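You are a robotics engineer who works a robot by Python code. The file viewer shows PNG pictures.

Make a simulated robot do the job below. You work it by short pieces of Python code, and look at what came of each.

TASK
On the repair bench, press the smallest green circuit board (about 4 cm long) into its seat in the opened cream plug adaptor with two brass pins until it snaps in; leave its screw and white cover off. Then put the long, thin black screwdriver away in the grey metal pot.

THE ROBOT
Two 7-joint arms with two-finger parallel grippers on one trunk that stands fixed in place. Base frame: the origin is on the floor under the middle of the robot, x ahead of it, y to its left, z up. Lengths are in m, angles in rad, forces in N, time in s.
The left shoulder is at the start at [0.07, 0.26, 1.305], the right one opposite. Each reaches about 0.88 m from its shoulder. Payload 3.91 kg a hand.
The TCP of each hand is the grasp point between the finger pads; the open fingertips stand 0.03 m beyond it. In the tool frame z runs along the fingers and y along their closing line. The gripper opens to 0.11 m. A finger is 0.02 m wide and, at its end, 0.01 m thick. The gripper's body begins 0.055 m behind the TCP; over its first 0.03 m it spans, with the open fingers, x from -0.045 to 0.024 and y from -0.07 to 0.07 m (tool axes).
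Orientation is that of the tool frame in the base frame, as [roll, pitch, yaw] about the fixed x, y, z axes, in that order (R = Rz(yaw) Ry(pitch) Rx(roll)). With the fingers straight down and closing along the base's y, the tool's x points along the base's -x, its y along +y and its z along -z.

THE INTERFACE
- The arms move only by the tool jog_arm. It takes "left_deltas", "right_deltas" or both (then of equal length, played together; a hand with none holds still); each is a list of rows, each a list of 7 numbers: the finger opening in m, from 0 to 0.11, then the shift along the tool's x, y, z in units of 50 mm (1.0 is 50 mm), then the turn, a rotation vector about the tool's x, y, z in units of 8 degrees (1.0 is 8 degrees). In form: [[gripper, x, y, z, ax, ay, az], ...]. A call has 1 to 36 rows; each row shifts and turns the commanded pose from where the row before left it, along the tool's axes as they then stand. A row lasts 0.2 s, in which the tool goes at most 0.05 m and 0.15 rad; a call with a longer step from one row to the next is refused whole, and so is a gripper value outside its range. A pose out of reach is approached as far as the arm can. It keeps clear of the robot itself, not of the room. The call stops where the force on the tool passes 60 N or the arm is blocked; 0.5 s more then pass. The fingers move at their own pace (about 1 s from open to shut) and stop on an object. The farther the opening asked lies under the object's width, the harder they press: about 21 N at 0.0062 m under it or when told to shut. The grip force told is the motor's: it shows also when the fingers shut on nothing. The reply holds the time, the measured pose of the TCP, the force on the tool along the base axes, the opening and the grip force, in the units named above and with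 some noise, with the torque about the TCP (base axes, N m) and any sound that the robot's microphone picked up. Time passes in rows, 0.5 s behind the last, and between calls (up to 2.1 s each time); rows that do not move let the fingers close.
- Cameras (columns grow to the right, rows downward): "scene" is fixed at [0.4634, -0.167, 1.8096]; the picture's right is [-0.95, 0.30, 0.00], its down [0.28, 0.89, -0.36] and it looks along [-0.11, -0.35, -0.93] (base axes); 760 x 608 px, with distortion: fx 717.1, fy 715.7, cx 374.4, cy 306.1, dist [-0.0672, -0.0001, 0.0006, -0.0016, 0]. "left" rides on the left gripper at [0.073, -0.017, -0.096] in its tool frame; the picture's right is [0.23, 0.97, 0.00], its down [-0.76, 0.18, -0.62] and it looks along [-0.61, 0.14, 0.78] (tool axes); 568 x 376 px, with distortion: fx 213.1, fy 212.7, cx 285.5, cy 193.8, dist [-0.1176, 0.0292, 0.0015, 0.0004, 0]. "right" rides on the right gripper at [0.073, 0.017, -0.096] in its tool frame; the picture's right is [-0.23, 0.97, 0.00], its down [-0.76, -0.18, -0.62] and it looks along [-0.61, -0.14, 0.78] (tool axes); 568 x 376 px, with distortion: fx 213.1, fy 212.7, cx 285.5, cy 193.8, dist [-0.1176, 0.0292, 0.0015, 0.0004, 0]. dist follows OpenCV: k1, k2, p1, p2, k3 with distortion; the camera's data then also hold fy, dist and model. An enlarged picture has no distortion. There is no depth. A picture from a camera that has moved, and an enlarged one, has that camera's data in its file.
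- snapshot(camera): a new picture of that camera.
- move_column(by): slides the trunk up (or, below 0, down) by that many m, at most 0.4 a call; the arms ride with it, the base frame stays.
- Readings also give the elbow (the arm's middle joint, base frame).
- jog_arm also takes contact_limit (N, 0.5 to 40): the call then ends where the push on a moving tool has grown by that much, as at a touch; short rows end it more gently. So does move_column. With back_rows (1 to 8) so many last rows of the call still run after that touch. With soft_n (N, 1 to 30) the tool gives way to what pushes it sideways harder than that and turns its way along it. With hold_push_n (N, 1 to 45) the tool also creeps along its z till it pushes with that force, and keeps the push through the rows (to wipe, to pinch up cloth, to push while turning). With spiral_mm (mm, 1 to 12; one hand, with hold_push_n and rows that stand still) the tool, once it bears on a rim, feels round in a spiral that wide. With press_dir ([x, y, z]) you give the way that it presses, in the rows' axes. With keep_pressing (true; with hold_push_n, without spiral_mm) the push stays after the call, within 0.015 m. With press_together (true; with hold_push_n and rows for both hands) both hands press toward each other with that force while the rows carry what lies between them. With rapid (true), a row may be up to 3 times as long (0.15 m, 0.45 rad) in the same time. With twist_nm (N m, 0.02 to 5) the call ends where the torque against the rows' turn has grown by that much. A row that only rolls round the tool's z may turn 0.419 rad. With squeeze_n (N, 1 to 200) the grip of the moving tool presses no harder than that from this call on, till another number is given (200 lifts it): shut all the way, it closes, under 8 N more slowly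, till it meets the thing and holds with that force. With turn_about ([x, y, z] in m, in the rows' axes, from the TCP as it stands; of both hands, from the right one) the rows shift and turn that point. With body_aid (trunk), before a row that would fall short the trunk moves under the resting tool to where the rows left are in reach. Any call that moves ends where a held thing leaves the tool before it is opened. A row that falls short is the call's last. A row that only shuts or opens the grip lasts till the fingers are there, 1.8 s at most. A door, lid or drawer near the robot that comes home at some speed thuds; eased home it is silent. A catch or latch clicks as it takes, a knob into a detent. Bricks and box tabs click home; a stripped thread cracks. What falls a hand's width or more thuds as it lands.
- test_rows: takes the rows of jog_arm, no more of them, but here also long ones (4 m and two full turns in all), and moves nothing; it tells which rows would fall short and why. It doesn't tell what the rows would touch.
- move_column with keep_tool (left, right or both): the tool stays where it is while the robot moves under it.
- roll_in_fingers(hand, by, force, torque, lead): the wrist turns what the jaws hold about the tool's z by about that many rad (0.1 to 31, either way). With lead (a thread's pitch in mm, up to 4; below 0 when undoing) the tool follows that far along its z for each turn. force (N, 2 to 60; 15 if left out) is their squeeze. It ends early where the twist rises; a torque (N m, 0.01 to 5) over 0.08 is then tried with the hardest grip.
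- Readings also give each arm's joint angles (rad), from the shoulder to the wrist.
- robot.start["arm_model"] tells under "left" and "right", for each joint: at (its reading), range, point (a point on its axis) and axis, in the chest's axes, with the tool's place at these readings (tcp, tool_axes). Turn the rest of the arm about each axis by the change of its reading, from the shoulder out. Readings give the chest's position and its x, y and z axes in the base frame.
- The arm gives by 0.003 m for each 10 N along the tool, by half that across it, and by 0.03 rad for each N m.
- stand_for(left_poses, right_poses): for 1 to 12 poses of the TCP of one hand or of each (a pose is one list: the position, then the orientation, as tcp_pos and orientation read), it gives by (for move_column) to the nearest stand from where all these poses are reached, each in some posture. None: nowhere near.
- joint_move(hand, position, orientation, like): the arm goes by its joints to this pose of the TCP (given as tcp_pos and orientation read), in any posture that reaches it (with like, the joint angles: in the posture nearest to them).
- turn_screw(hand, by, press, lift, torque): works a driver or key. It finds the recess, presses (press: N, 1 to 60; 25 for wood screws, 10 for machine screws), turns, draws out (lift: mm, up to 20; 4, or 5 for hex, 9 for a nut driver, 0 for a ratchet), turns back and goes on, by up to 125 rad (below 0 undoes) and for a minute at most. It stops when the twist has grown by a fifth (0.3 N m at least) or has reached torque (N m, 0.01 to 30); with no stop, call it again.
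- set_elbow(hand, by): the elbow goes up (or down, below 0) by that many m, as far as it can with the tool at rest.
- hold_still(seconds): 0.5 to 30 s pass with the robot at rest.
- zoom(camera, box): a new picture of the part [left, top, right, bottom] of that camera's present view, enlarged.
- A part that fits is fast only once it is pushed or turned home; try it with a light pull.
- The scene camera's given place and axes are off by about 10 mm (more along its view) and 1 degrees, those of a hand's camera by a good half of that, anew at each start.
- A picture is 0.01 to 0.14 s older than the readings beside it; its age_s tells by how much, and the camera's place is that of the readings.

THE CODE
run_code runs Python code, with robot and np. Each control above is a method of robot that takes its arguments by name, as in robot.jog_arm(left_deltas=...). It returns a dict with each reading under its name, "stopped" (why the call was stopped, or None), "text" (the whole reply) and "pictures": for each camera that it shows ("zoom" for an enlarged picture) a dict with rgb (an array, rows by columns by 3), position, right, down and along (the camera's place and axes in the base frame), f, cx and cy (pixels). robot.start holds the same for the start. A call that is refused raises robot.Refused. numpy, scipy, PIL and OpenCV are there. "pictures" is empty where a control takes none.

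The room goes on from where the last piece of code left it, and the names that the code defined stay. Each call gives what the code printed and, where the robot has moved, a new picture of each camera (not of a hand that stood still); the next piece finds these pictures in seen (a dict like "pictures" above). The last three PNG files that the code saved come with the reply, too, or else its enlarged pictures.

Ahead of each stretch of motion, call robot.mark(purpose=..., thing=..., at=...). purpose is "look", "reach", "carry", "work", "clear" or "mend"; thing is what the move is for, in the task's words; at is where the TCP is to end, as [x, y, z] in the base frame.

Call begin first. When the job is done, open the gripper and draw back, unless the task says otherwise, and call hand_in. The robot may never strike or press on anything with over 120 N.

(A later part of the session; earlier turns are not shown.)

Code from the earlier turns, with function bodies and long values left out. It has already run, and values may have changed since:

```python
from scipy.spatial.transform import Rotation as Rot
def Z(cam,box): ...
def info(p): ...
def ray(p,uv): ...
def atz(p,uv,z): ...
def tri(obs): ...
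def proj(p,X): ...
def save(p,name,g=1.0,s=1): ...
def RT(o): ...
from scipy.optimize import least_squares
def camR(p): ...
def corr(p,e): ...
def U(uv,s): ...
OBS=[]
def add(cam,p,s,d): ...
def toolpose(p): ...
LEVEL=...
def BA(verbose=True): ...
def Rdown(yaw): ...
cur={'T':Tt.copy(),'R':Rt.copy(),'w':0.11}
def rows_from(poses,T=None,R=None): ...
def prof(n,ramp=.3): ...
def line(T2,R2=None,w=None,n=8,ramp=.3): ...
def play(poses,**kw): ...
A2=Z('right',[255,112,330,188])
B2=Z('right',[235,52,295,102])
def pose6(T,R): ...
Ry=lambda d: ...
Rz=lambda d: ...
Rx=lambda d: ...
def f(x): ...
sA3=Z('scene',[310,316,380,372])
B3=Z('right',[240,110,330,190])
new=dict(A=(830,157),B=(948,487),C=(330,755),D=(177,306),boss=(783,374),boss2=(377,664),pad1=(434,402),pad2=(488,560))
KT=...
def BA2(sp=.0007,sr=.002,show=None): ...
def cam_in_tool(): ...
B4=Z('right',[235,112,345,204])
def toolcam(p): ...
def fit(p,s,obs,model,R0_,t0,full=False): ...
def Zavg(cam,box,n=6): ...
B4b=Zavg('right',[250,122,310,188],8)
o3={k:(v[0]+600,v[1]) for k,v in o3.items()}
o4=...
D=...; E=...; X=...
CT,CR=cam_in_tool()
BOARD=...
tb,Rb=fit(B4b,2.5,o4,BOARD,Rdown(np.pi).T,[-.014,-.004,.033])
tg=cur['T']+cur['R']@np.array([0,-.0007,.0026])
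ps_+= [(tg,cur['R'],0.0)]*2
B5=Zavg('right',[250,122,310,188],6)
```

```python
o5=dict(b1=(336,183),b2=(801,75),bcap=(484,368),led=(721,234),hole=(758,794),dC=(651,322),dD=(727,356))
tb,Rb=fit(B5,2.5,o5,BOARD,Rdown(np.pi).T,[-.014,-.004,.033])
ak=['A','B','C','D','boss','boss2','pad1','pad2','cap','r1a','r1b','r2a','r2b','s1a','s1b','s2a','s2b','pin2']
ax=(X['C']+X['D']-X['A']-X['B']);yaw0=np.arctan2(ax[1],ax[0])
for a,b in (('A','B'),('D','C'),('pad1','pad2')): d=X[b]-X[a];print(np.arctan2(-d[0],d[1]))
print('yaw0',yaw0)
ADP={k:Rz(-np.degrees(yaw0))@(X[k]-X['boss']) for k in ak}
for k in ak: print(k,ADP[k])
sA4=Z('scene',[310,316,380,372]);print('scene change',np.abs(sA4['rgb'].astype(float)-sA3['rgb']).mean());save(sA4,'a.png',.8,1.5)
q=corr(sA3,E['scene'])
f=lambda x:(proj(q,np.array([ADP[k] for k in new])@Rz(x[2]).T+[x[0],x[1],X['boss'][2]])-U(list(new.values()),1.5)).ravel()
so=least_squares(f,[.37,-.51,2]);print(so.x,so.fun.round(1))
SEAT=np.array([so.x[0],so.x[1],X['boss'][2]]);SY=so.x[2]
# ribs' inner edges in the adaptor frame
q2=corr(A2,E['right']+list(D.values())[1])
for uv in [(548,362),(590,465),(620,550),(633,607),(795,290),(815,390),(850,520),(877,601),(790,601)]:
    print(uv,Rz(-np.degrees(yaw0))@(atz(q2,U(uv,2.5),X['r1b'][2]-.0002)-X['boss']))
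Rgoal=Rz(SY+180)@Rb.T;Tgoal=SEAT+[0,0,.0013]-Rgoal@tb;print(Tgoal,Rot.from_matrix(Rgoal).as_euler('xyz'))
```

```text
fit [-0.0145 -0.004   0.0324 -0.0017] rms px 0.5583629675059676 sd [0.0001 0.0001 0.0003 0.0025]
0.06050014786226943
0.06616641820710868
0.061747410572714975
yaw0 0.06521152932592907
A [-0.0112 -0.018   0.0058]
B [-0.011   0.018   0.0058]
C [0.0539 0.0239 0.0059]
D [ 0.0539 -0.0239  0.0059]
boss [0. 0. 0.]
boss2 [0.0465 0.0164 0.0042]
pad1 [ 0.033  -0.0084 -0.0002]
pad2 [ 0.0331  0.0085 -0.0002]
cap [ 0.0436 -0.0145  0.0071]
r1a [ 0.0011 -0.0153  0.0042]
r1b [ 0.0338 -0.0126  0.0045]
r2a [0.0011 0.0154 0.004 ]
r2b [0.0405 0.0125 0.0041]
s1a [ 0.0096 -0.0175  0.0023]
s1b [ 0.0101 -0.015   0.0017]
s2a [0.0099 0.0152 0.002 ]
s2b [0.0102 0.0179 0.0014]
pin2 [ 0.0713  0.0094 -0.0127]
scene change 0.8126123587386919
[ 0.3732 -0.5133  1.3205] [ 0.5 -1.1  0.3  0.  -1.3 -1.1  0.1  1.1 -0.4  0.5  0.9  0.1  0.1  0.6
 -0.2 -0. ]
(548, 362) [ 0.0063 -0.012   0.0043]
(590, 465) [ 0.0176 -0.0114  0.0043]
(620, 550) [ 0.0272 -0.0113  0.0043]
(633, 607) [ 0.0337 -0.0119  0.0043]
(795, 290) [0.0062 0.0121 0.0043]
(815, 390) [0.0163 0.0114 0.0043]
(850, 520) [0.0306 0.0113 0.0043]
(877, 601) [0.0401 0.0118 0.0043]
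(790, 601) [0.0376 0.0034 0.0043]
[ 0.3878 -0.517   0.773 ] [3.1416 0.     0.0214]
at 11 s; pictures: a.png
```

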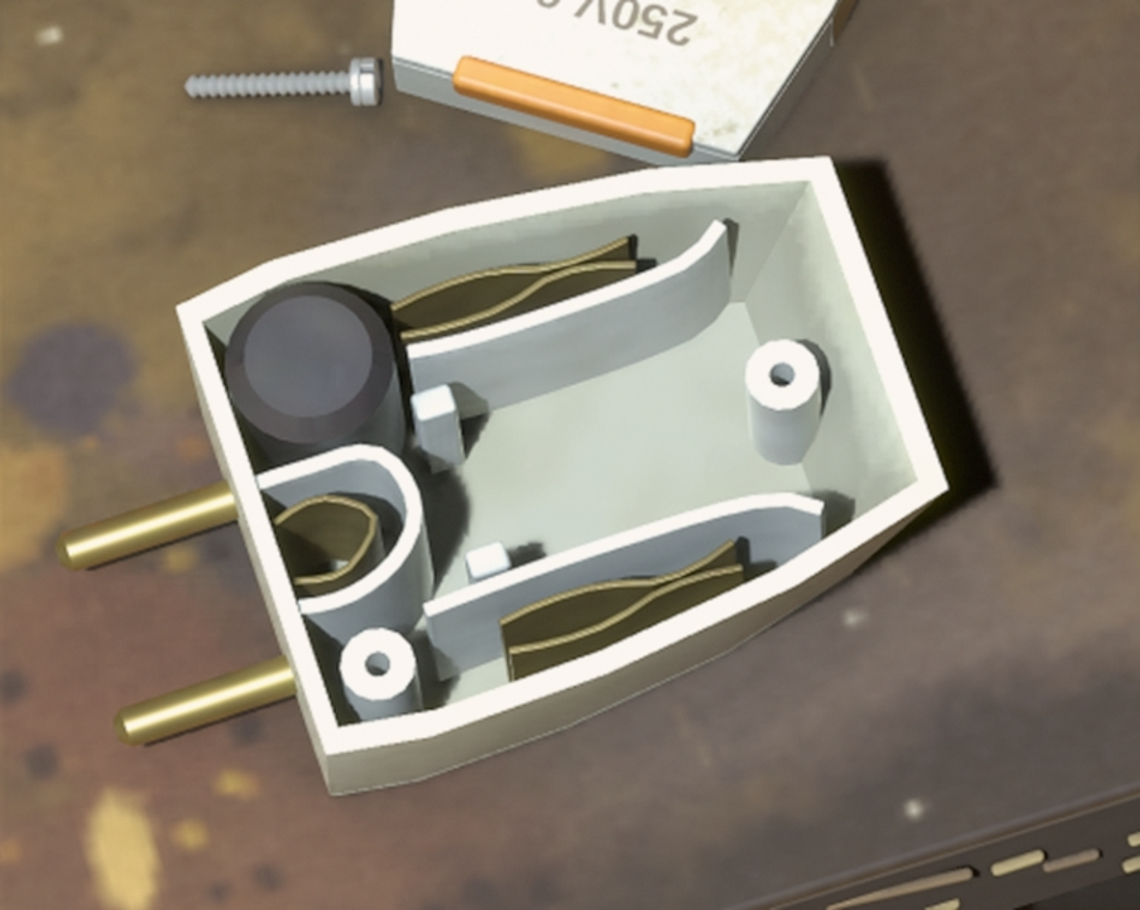

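```python
off=np.array([0,0,.0015])  # commanded minus reached
Th=Tgoal+off+[0,0,.014]
N=32;T0_=cur['T'].copy();R0_=cur['R'].copy()
ang=np.degrees(Rot.from_matrix(Rgoal@R0_.T).as_rotvec()[2])%360;print(ang)
sr=np.r_[0,0,prof(27,.18),1,1,1]
sx=np.r_[np.zeros(3),prof(26,.35),1,1,1]
zz=np.r_[T0_[2]+(.805-T0_[2])*prof(10,.4),np.full(12,.805),.805+(Th[2]-.805)*prof(10,.45)]
ps_=[(np.r_[T0_[:2]+sx[i]*(Th[:2]-T0_[:2]),zz[i]],Rz(ang*sr[i])@R0_,0.0) for i in range(N)]
t=robot.test_rows(right_deltas=rows_from(ps_))['text'];print(t)
if 'every row' in t:
    robot.mark(purpose='carry',thing='smallest green circuit board',at=[float(v) for v in Tgoal])
    r=play(ps_)
    H1=Zavg('right',[235,85,325,200],4);save(H1,'a.png',.6,2.5)
    H2=Zavg('right',[245,95,315,160],4);save(H2,'b.png',.6,2.5)
    H3=Zavg('right',[250,122,310,188],4);save(H3,'c.png',.6,2.5)
```

```text
181.22523010377392
every row is in reach
t: 17.6
right_tcp_pos: [0.3893, -0.5179, 0.7872]
right_orientation: [-3.137, 0.002, 0.024]
right_wrist_force: [0.0, 0.4, 0.1]
right_ft_torque: [-0.01, -0.04, -0.01]
right_width: 0.0079
right_gripper_force: 21.3
right_joint angles: [-0.731, 2.325, -0.141, 2.007, -0.463, 0.155, -0.812]
right_elbow: [0.2621, -0.5377, 1.2549]
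right joints allow a turn about the tool's z of: [3.84, -2.269]
trunk travel left (down, up): [-0.595, 0.345]
chest position: [0.0, -0.0005, 1.085]
chest axes: [[1.0, 0.0, -0.0002], [0.0, 1.0, 0.0002], [0.0002, -0.0002, 1.0]]
cmd [ 0.3878 -0.517   0.7885] cam-derived [ 0.3893 -0.516   0.7874] rot err [0.0053 0.0007 0.0005]
at 18 s; pictures: scene, right, a.png, b.png, c.png
```

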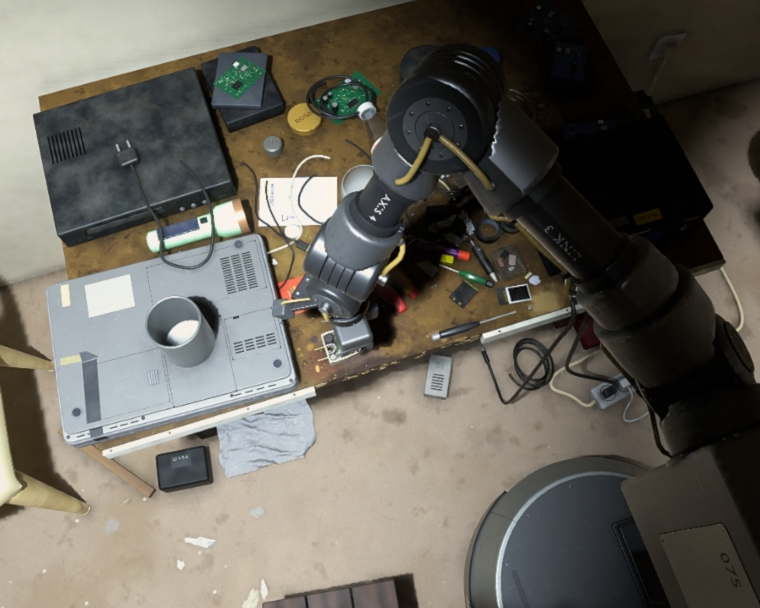

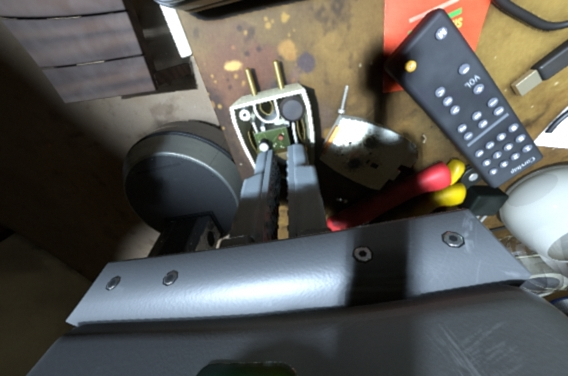

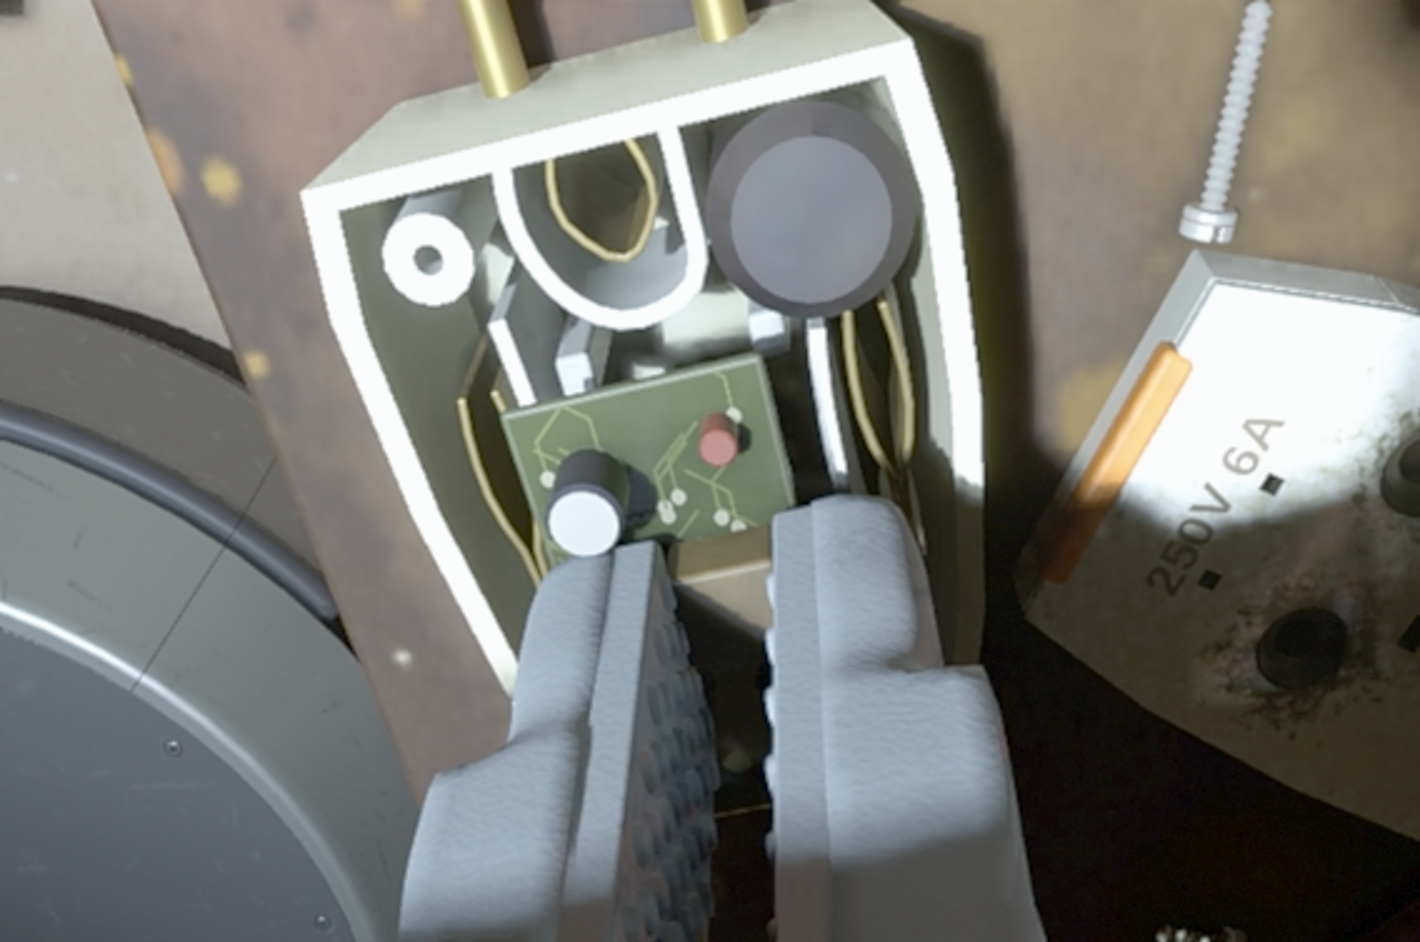

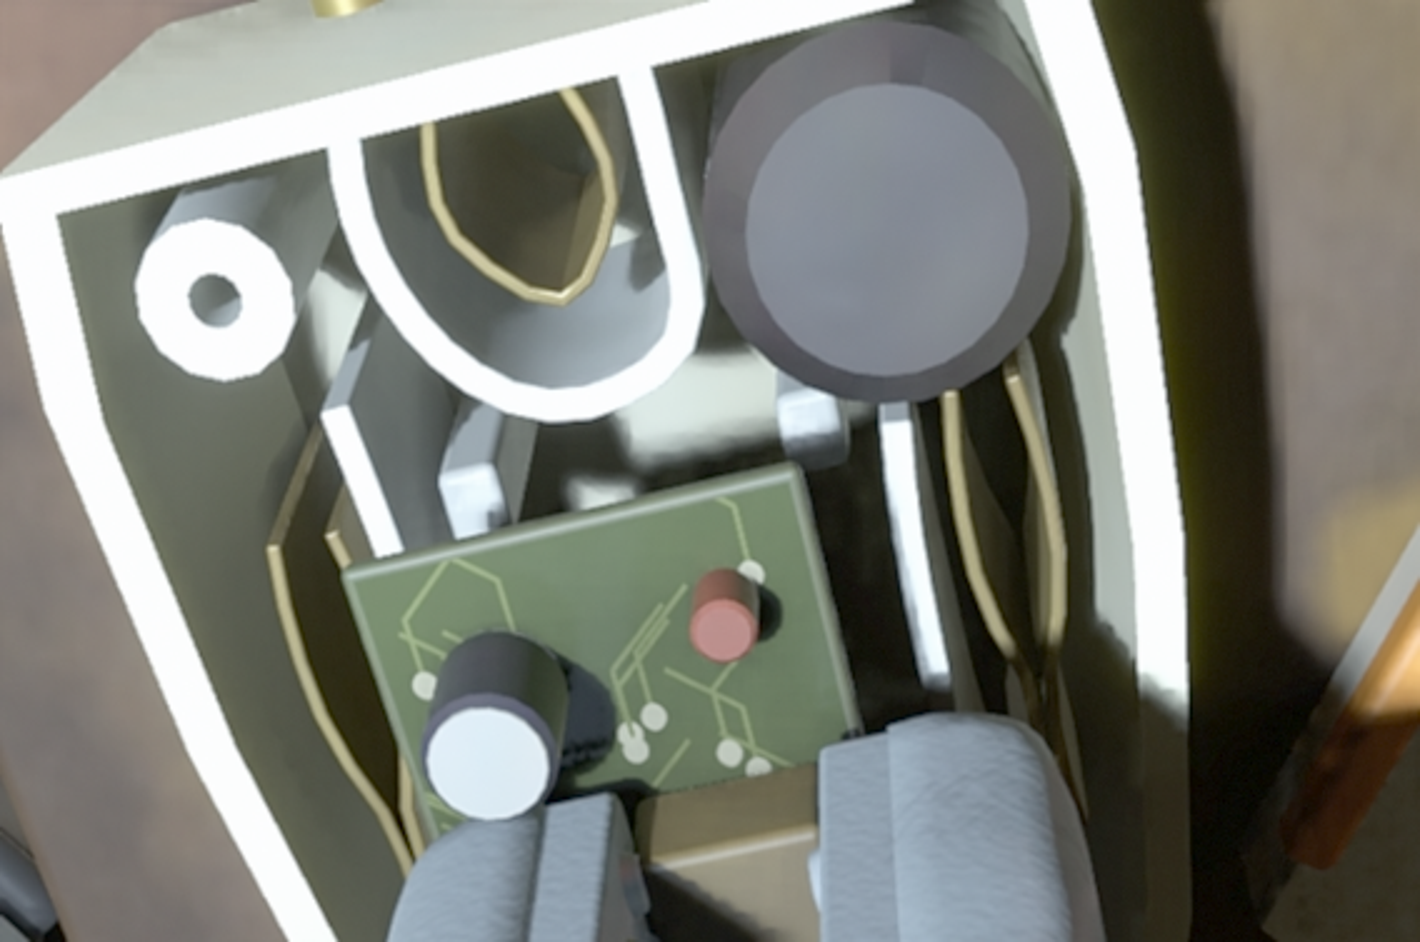

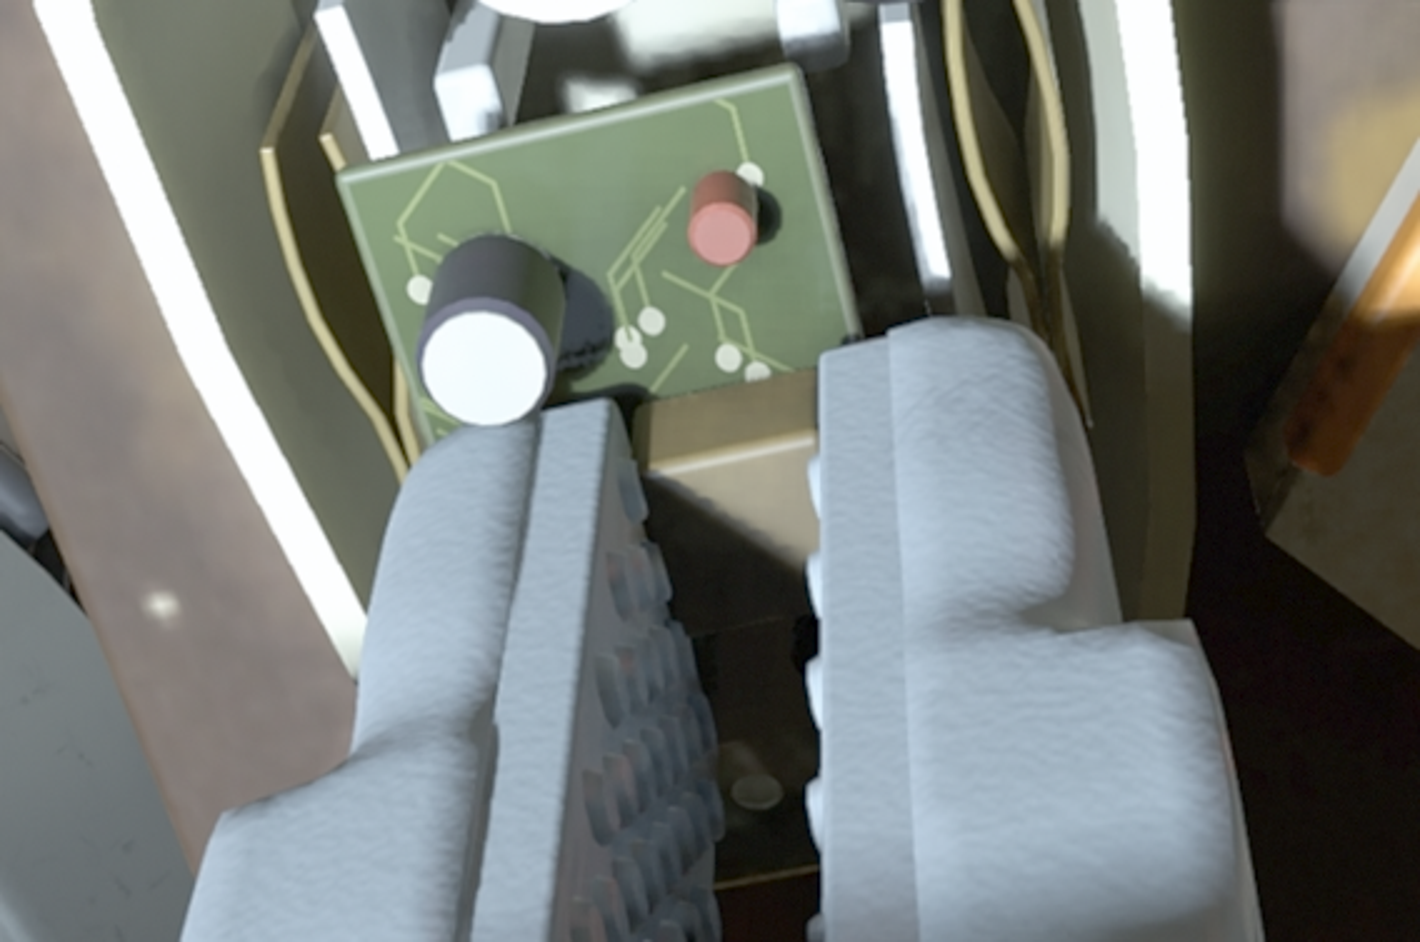

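```python
oh=dict(C=(302,193),D=(912,39),boss2=(428,260),cap=(812,218),pad1=(770,331),pad2=(576,373),r2b=(497,320),r1b=(815,325))
ta,Ra=fit(H1,2.5,oh,ADP,Rdown(0).T,[-.0145,-.004,.048])
for k in oh: print(k,(proj(toolcam(H1),ta+Ra@ADP[k])-U(oh[k],2.5)).round(1), ta+Ra@ADP[k])
fit(H1,2.5,oh,ADP,Rdown(0).T,[-.0145,-.004,.048],True)
o6=dict(b1=(337,181),b2=(800,73),bcap=(484,367),led=(722,233),hole=(757,793),dC=(651,321),dD=(728,356))
tb,Rb=fit(H3,2.5,o6,BOARD,Rdown(np.pi).T,[-.014,-.004,.033])
fit(H3,2.5,o6,BOARD,Rdown(np.pi).T,[-.014,-.004,.033],True)
print('board point above the pads',tb+Rb@[-.033,0,0])
sH=Z('scene',[310,316,380,372]);save(sH,'a.png',.8,1.5)
```

```text
fit [-0.0153 -0.0023  0.0481  0.0004] rms px 0.948951104436042 sd [0.0001 0.0001 0.0004 0.0026]
C [-0.3 -0.2] [ 0.0386 -0.0262  0.0422]
D [-1.1 -0.5] [0.0386 0.0216 0.0422]
boss2 [ 0.3 -0.9] [ 0.0312 -0.0187  0.044 ]
cap [ 0.5 -1.4] [0.0283 0.0122 0.041 ]
pad1 [-0.9  0.3] [0.0177 0.0062 0.0483]
pad2 [0.3 0.8] [ 0.0178 -0.0108  0.0484]
r2b [ 1.2 -0.3] [ 0.0252 -0.0147  0.0441]
r1b [0.1 2.5] [0.0185 0.0103 0.0437]
fit [-0.0151 -0.0023  0.0491  0.0021  0.0281  0.0011] rms px 0.8277493741281832 sd [0.0002 0.0002 0.0005 0.0144 0.0105 0.004 ]
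fit [-0.0144 -0.004   0.0325 -0.0004] rms px 0.38444547105232474 sd [0.0001 0.0001 0.0003 0.0025]
fit [-0.0144 -0.004   0.0324  0.0053  0.0032  0.0004] rms px 0.35001755443685406 sd [0.0002 0.0001 0.0003 0.0084 0.006  0.0026]
board point above the pads [ 0.0186 -0.004   0.0325]
at 18 s; pictures: a.png
```

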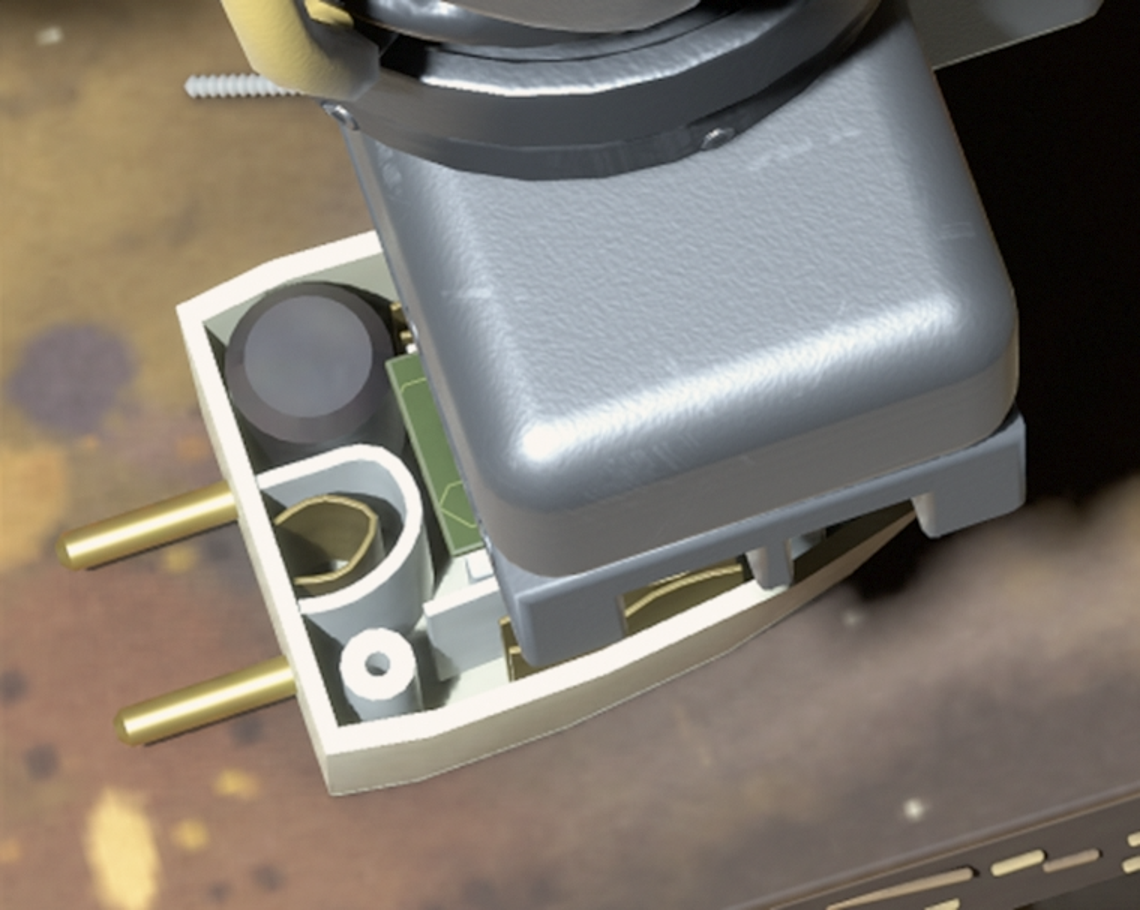

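```python
q=corr(sH,E['scene'])
a=atz(q,U([(386,362),(453,552)],1.5),SEAT[2]+.0156);loc=(a-SEAT)@Rz(SY);print(loc,loc.mean(0),BOARD['b1'],BOARD['b2'])
ex=loc.mean(0)[0]-0.0358;ey=loc.mean(0)[1];print('scene says shift',-ex,ey)
dx=np.clip((-ex-.0009)/2,-.0015,0);dy=.75*.0017+.25*np.clip(ey,0,.003)
tg=cur['T']+cur['R']@np.array([dx,dy,.0085])
r=play(line(tg,None,None,n=3,ramp=0),contact_limit=4)
H4=Zavg('right',[225,95,325,200],4);save(H4,'a.png',.7,2.5)
sH2=Z('scene',[310,316,380,372]);save(sH2,'b.png',.8,1.5)
```

```text
[[ 0.037  -0.0086  0.0156]
 [ 0.0368  0.0117  0.0156]] [0.0369 0.0015 0.0156] [-0.0358 -0.0104  0.    ] [-0.0358  0.0104  0.    ]
scene says shift -0.0011102861798281682 0.0015274942307459943
t: 19.0
right_tcp_pos: [0.3901, -0.5202, 0.7807]
right_orientation: [-3.139, 0.001, 0.024]
right_wrist_force: [0.1, -1.4, 1.3]
right_ft_torque: [0.02, -0.04, -0.01]
right_width: 0.0079
right_gripper_force: 21.4
right_joint angles: [-0.754, 2.316, -0.136, 1.995, -0.456, 0.147, -0.819]
right_elbow: [0.265, -0.5411, 1.2487]
right joints allow a turn about the tool's z of: [3.84, -2.269]
trunk travel left (down, up): [-0.595, 0.345]
chest position: [-0.0001, -0.0004, 1.085]
chest axes: [[1.0, 0.0, -0.0001], [0.0, 1.0, 0.0001], [0.0001, -0.0001, 1.0]]
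stopped in row 3 (right hand): the force on the tool changed by as much as was asked; the commanded pose now lies on the row's line, as far along as the tool got
cmd [ 0.3868 -0.5186  0.78  ] cam-derived [ 0.3896 -0.5189  0.781 ] rot err [ 0.005  -0.0001  0.0015]
at 19 s; pictures: scene, right, a.png, b.png
```

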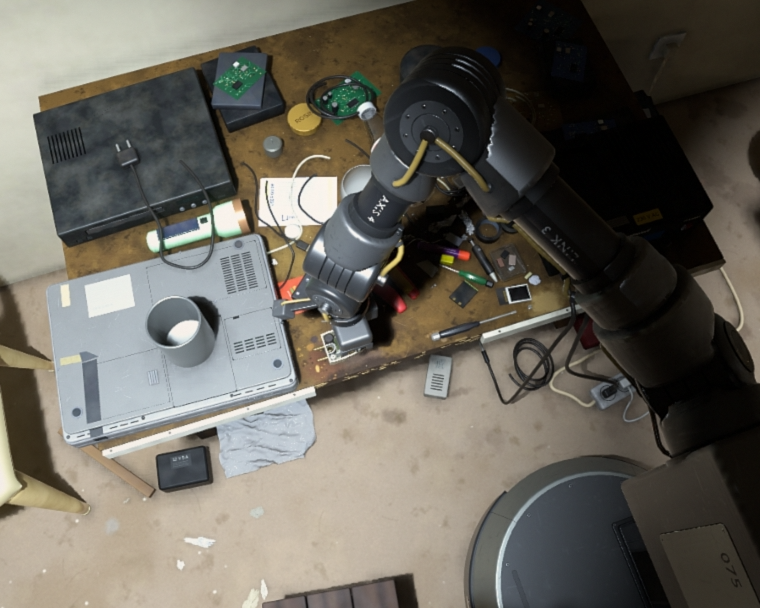

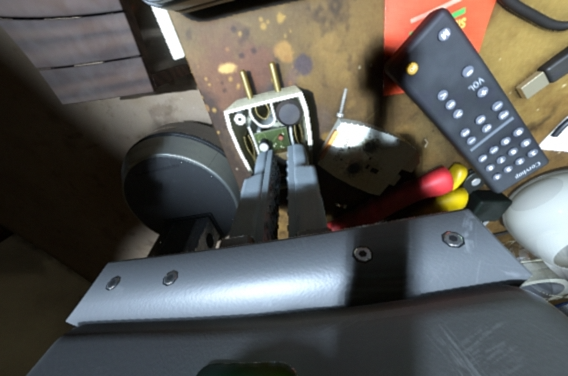

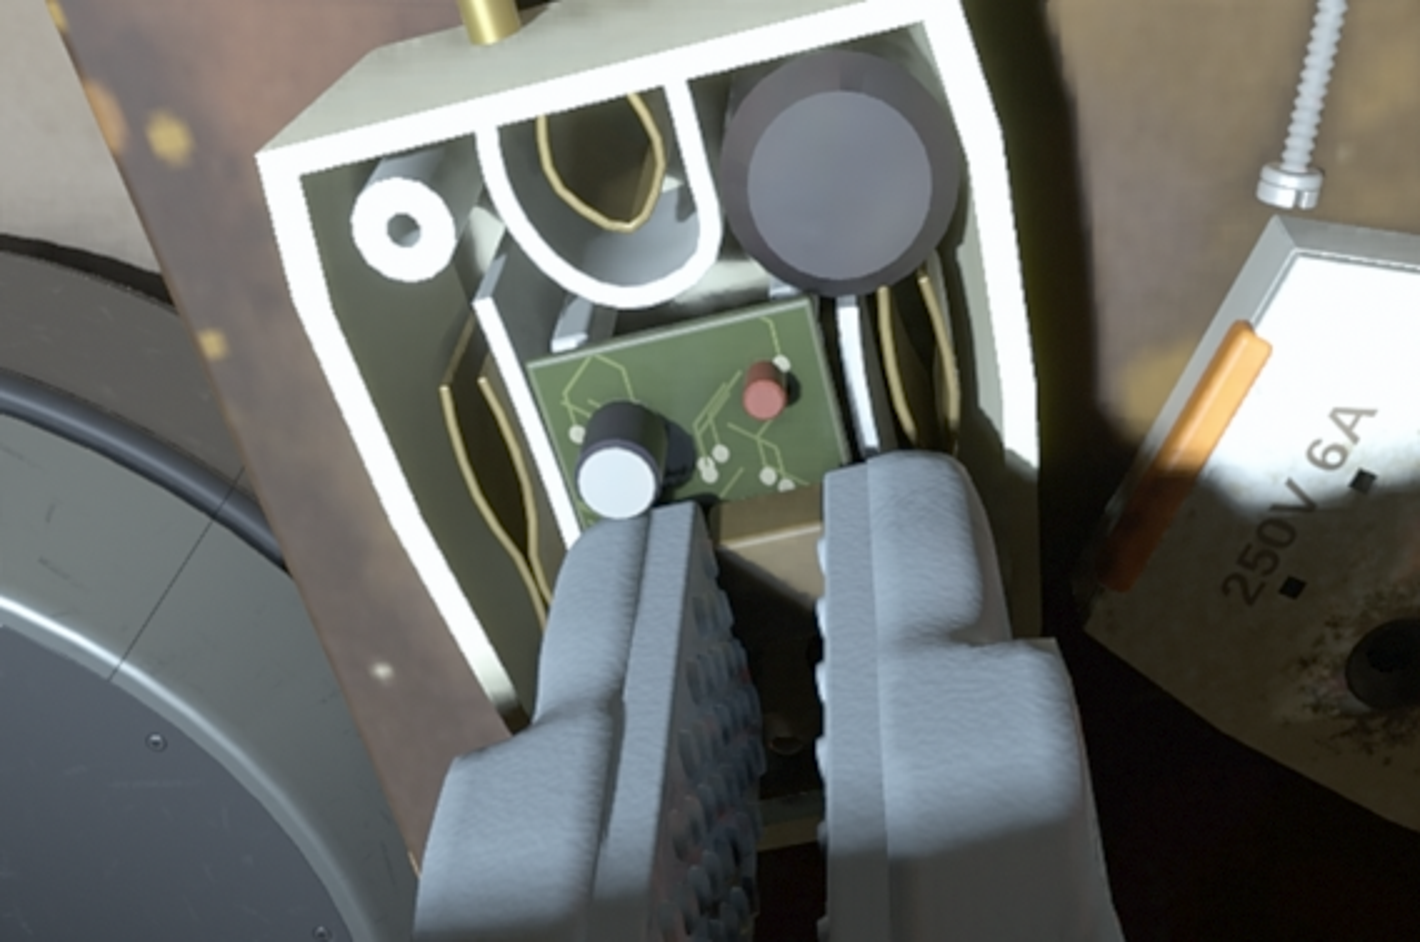

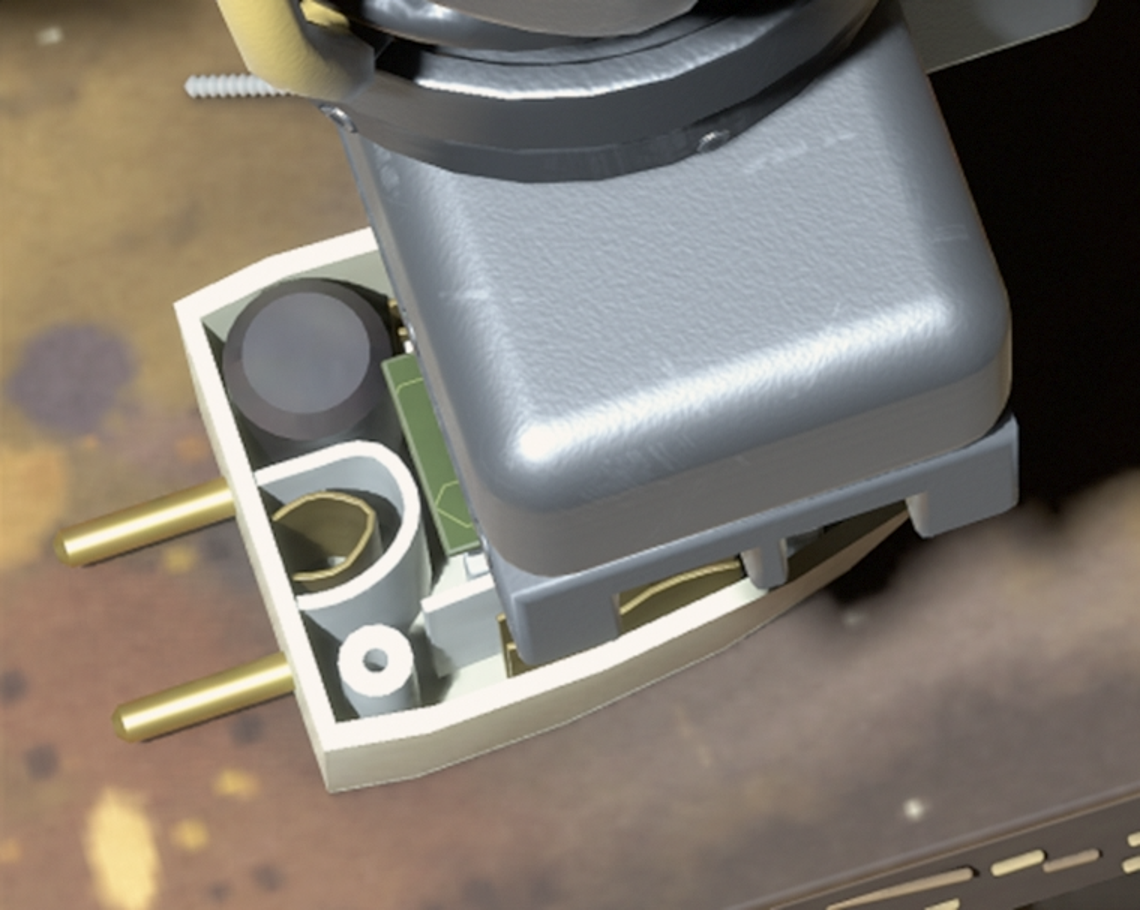

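```python
oh2=dict(C=(255,155),boss2=(403,229),cap=(839,186),pad2=(572,354),r2b=(483,301),r1b=(848,308))
ta2,Ra2=fit(H4,2.5,oh2,ADP,Rdown(0).T,[-.0145,-.004,.042])
tb2,Rb2=fit(H4,2.5,dict(b1=(527,365),b2=(812,299),bcap=(617,482),led=(763,399),hole=(785,743),dC=(721,453),dD=(768,476)),BOARD,Rdown(np.pi).T,[-.014,-.004,.033])
print('seat-board',ta2+Ra2@[.033,0,0]-(tb+Rb@[-.033,0,0]))
q=corr(sH2,E['scene'])
sh=atz(q,U((375,659),1.5),X['boss2'][2])-atz(q,U((377,664),1.5),X['boss2'][2]);print('adaptor shift',sh)
a=atz(q,U([(382,362),(448,553)],1.5),SEAT[2]+.0085);loc=(a-SEAT-sh)@Rz(SY);print(loc.mean(0))
```

```text
fit [-0.0153 -0.0045  0.0414  0.0022] rms px 1.1611813914295728 sd [0.0001 0.0002 0.0004 0.0031]
fit [-0.0146 -0.0041  0.0331  0.001 ] rms px 0.4077186347647784 sd [0.0002 0.0001 0.0005 0.004 ]
seat-board [-0.0009 -0.0005  0.0089]
adaptor shift [ 0.     -0.0005  0.    ]
[ 0.0369 -0.0004  0.0085]
at 19 s; pictures: none, as the robot has not moved
```

```python
def jog(rows,**kw):
    r=robot.jog_arm(right_deltas=[[float(w),x/50,y/50,z/50,0,0,0] for w,x,y,z in rows],**kw)
    print('\n'.join(l for l in r['text'].split('\n') if not l.startswith(('left','chest','trunk','right_joint','right_elbow','right joints'))))
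    return r
r=jog([(0,-1.2,-.4,-.2),(0,0,0,.7),(0,0,0,1.5),(0,0,0,1.5),(0,0,0,1.0)],contact_limit=4)
H5=Zavg('right',[220,95,325,200],4);save(H5,'a.png',.7,2.5)
sH3=Z('scene',[310,316,380,372]);save(sH3,'b.png',.8,1.5)
```

```text
t: 20.2
right_tcp_pos: [0.3873, -0.5197, 0.7758]
right_orientation: [-3.137, 0.002, 0.024]
right_wrist_force: [0.0, -0.8, -0.8]
right_ft_torque: [0.01, -0.02, 0.03]
right_width: 0.0079
right_gripper_force: 21.6
at 20 s; pictures: scene, right, a.png, b.png
```

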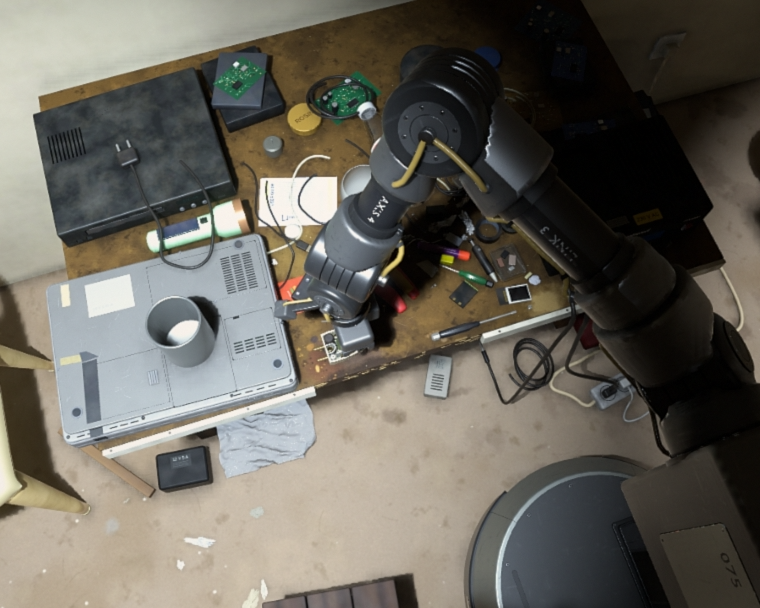

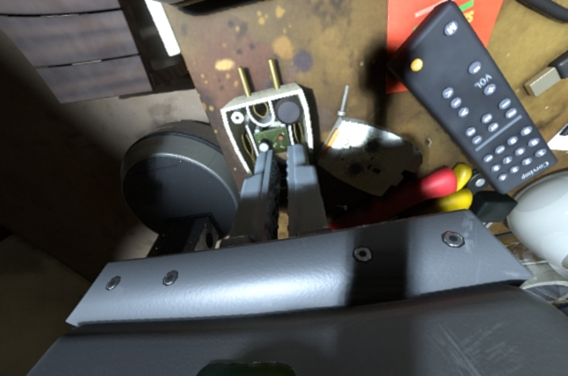

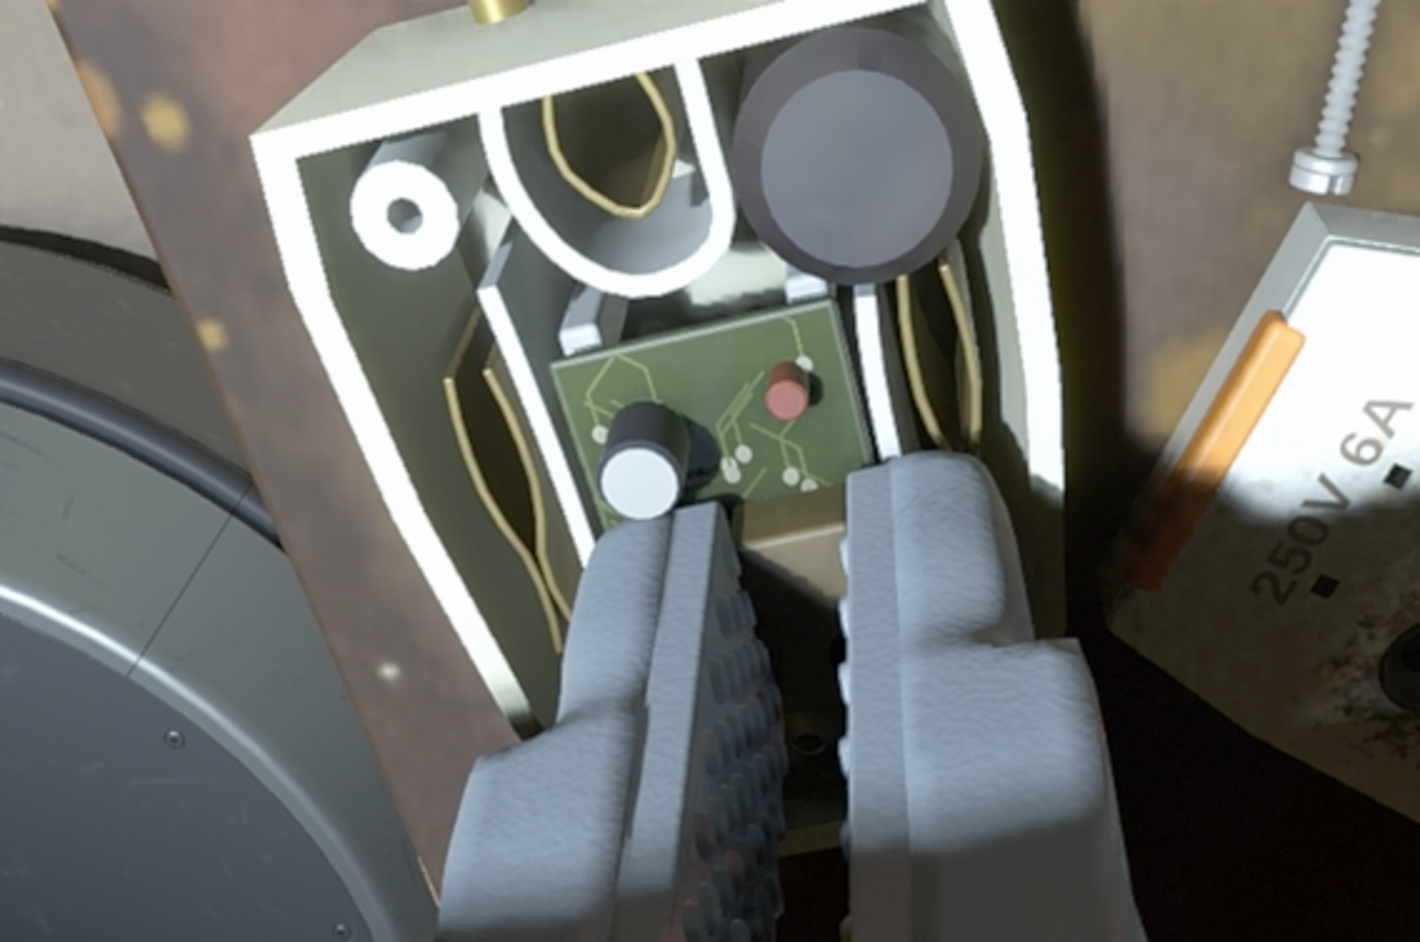

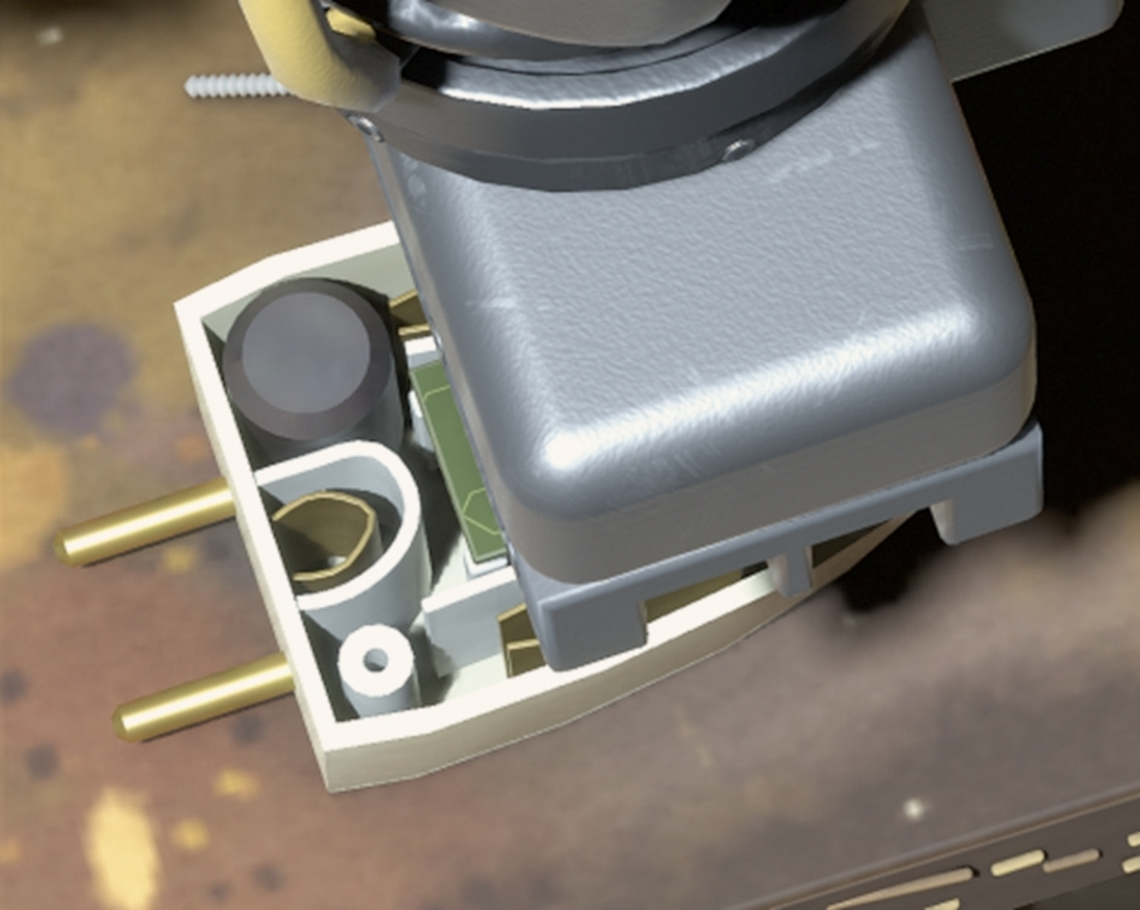

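```python
oh3=dict(C=(248,137),boss2=(404,215),cap=(857,167),pad2=(581,341),r2b=(488,288),r1b=(866,296))
ta3,Ra3=fit(H5,2.5,oh3,ADP,Rdown(0).T,[-.0145,-.004,.042])
print('seat-board',ta3+Ra3@[.033,0,0]-(tb+Rb@[-.033,0,0]))
q=corr(sH3,E['scene'])
a=atz(q,U([(410,371),(476,561)],1.5),SEAT[2]+.004);loc=(a-SEAT-sh)@Rz(SY);print(loc.mean(0))
for p in (H1,H4,H5): print(toolpose(p)[0])
```

```text
fit [-0.0128 -0.0042  0.0371 -0.0004] rms px 1.3567936179674323 sd [0.0001 0.0002 0.0004 0.003 ]
seat-board [ 0.0017 -0.0003  0.0046]
[ 0.0344 -0.0001  0.004 ]
[ 0.3893 -0.516   0.7874]
[ 0.3896 -0.5189  0.781 ]
[ 0.3871 -0.5187  0.7747]
at 20 s; pictures: none, as the robot has not moved
```

```python
r=jog([(0,1.3,-.2,.5),(0,0,0,.6),(0,0,0,.6),(0,0,0,.6),(0,0,0,.6),(0,0,0,.6)],contact_limit=3)
H6=Zavg('right',[220,95,325,200],4);save(H6,'a.png',.7,2.5)
sH4=Z('scene',[310,316,380,372]);save(sH4,'b.png',.8,1.5)
print(toolpose(H6)[0])
```

```text
t: 22.0
right_tcp_pos: [0.3899, -0.5183, 0.774]
right_orientation: [-3.137, 0.002, 0.024]
right_wrist_force: [0.0, 0.2, 0.3]
right_ft_torque: [0.03, 0.02, -0.02]
right_width: 0.0079
right_gripper_force: 20.6
stopped in row 6 (right hand): the force on the tool changed by as much as was asked; the commanded pose now lies on the row's line, as far along as the tool got
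[ 0.3874 -0.5174  0.7738]
at 22 s; pictures: scene, a.png, b.png
```

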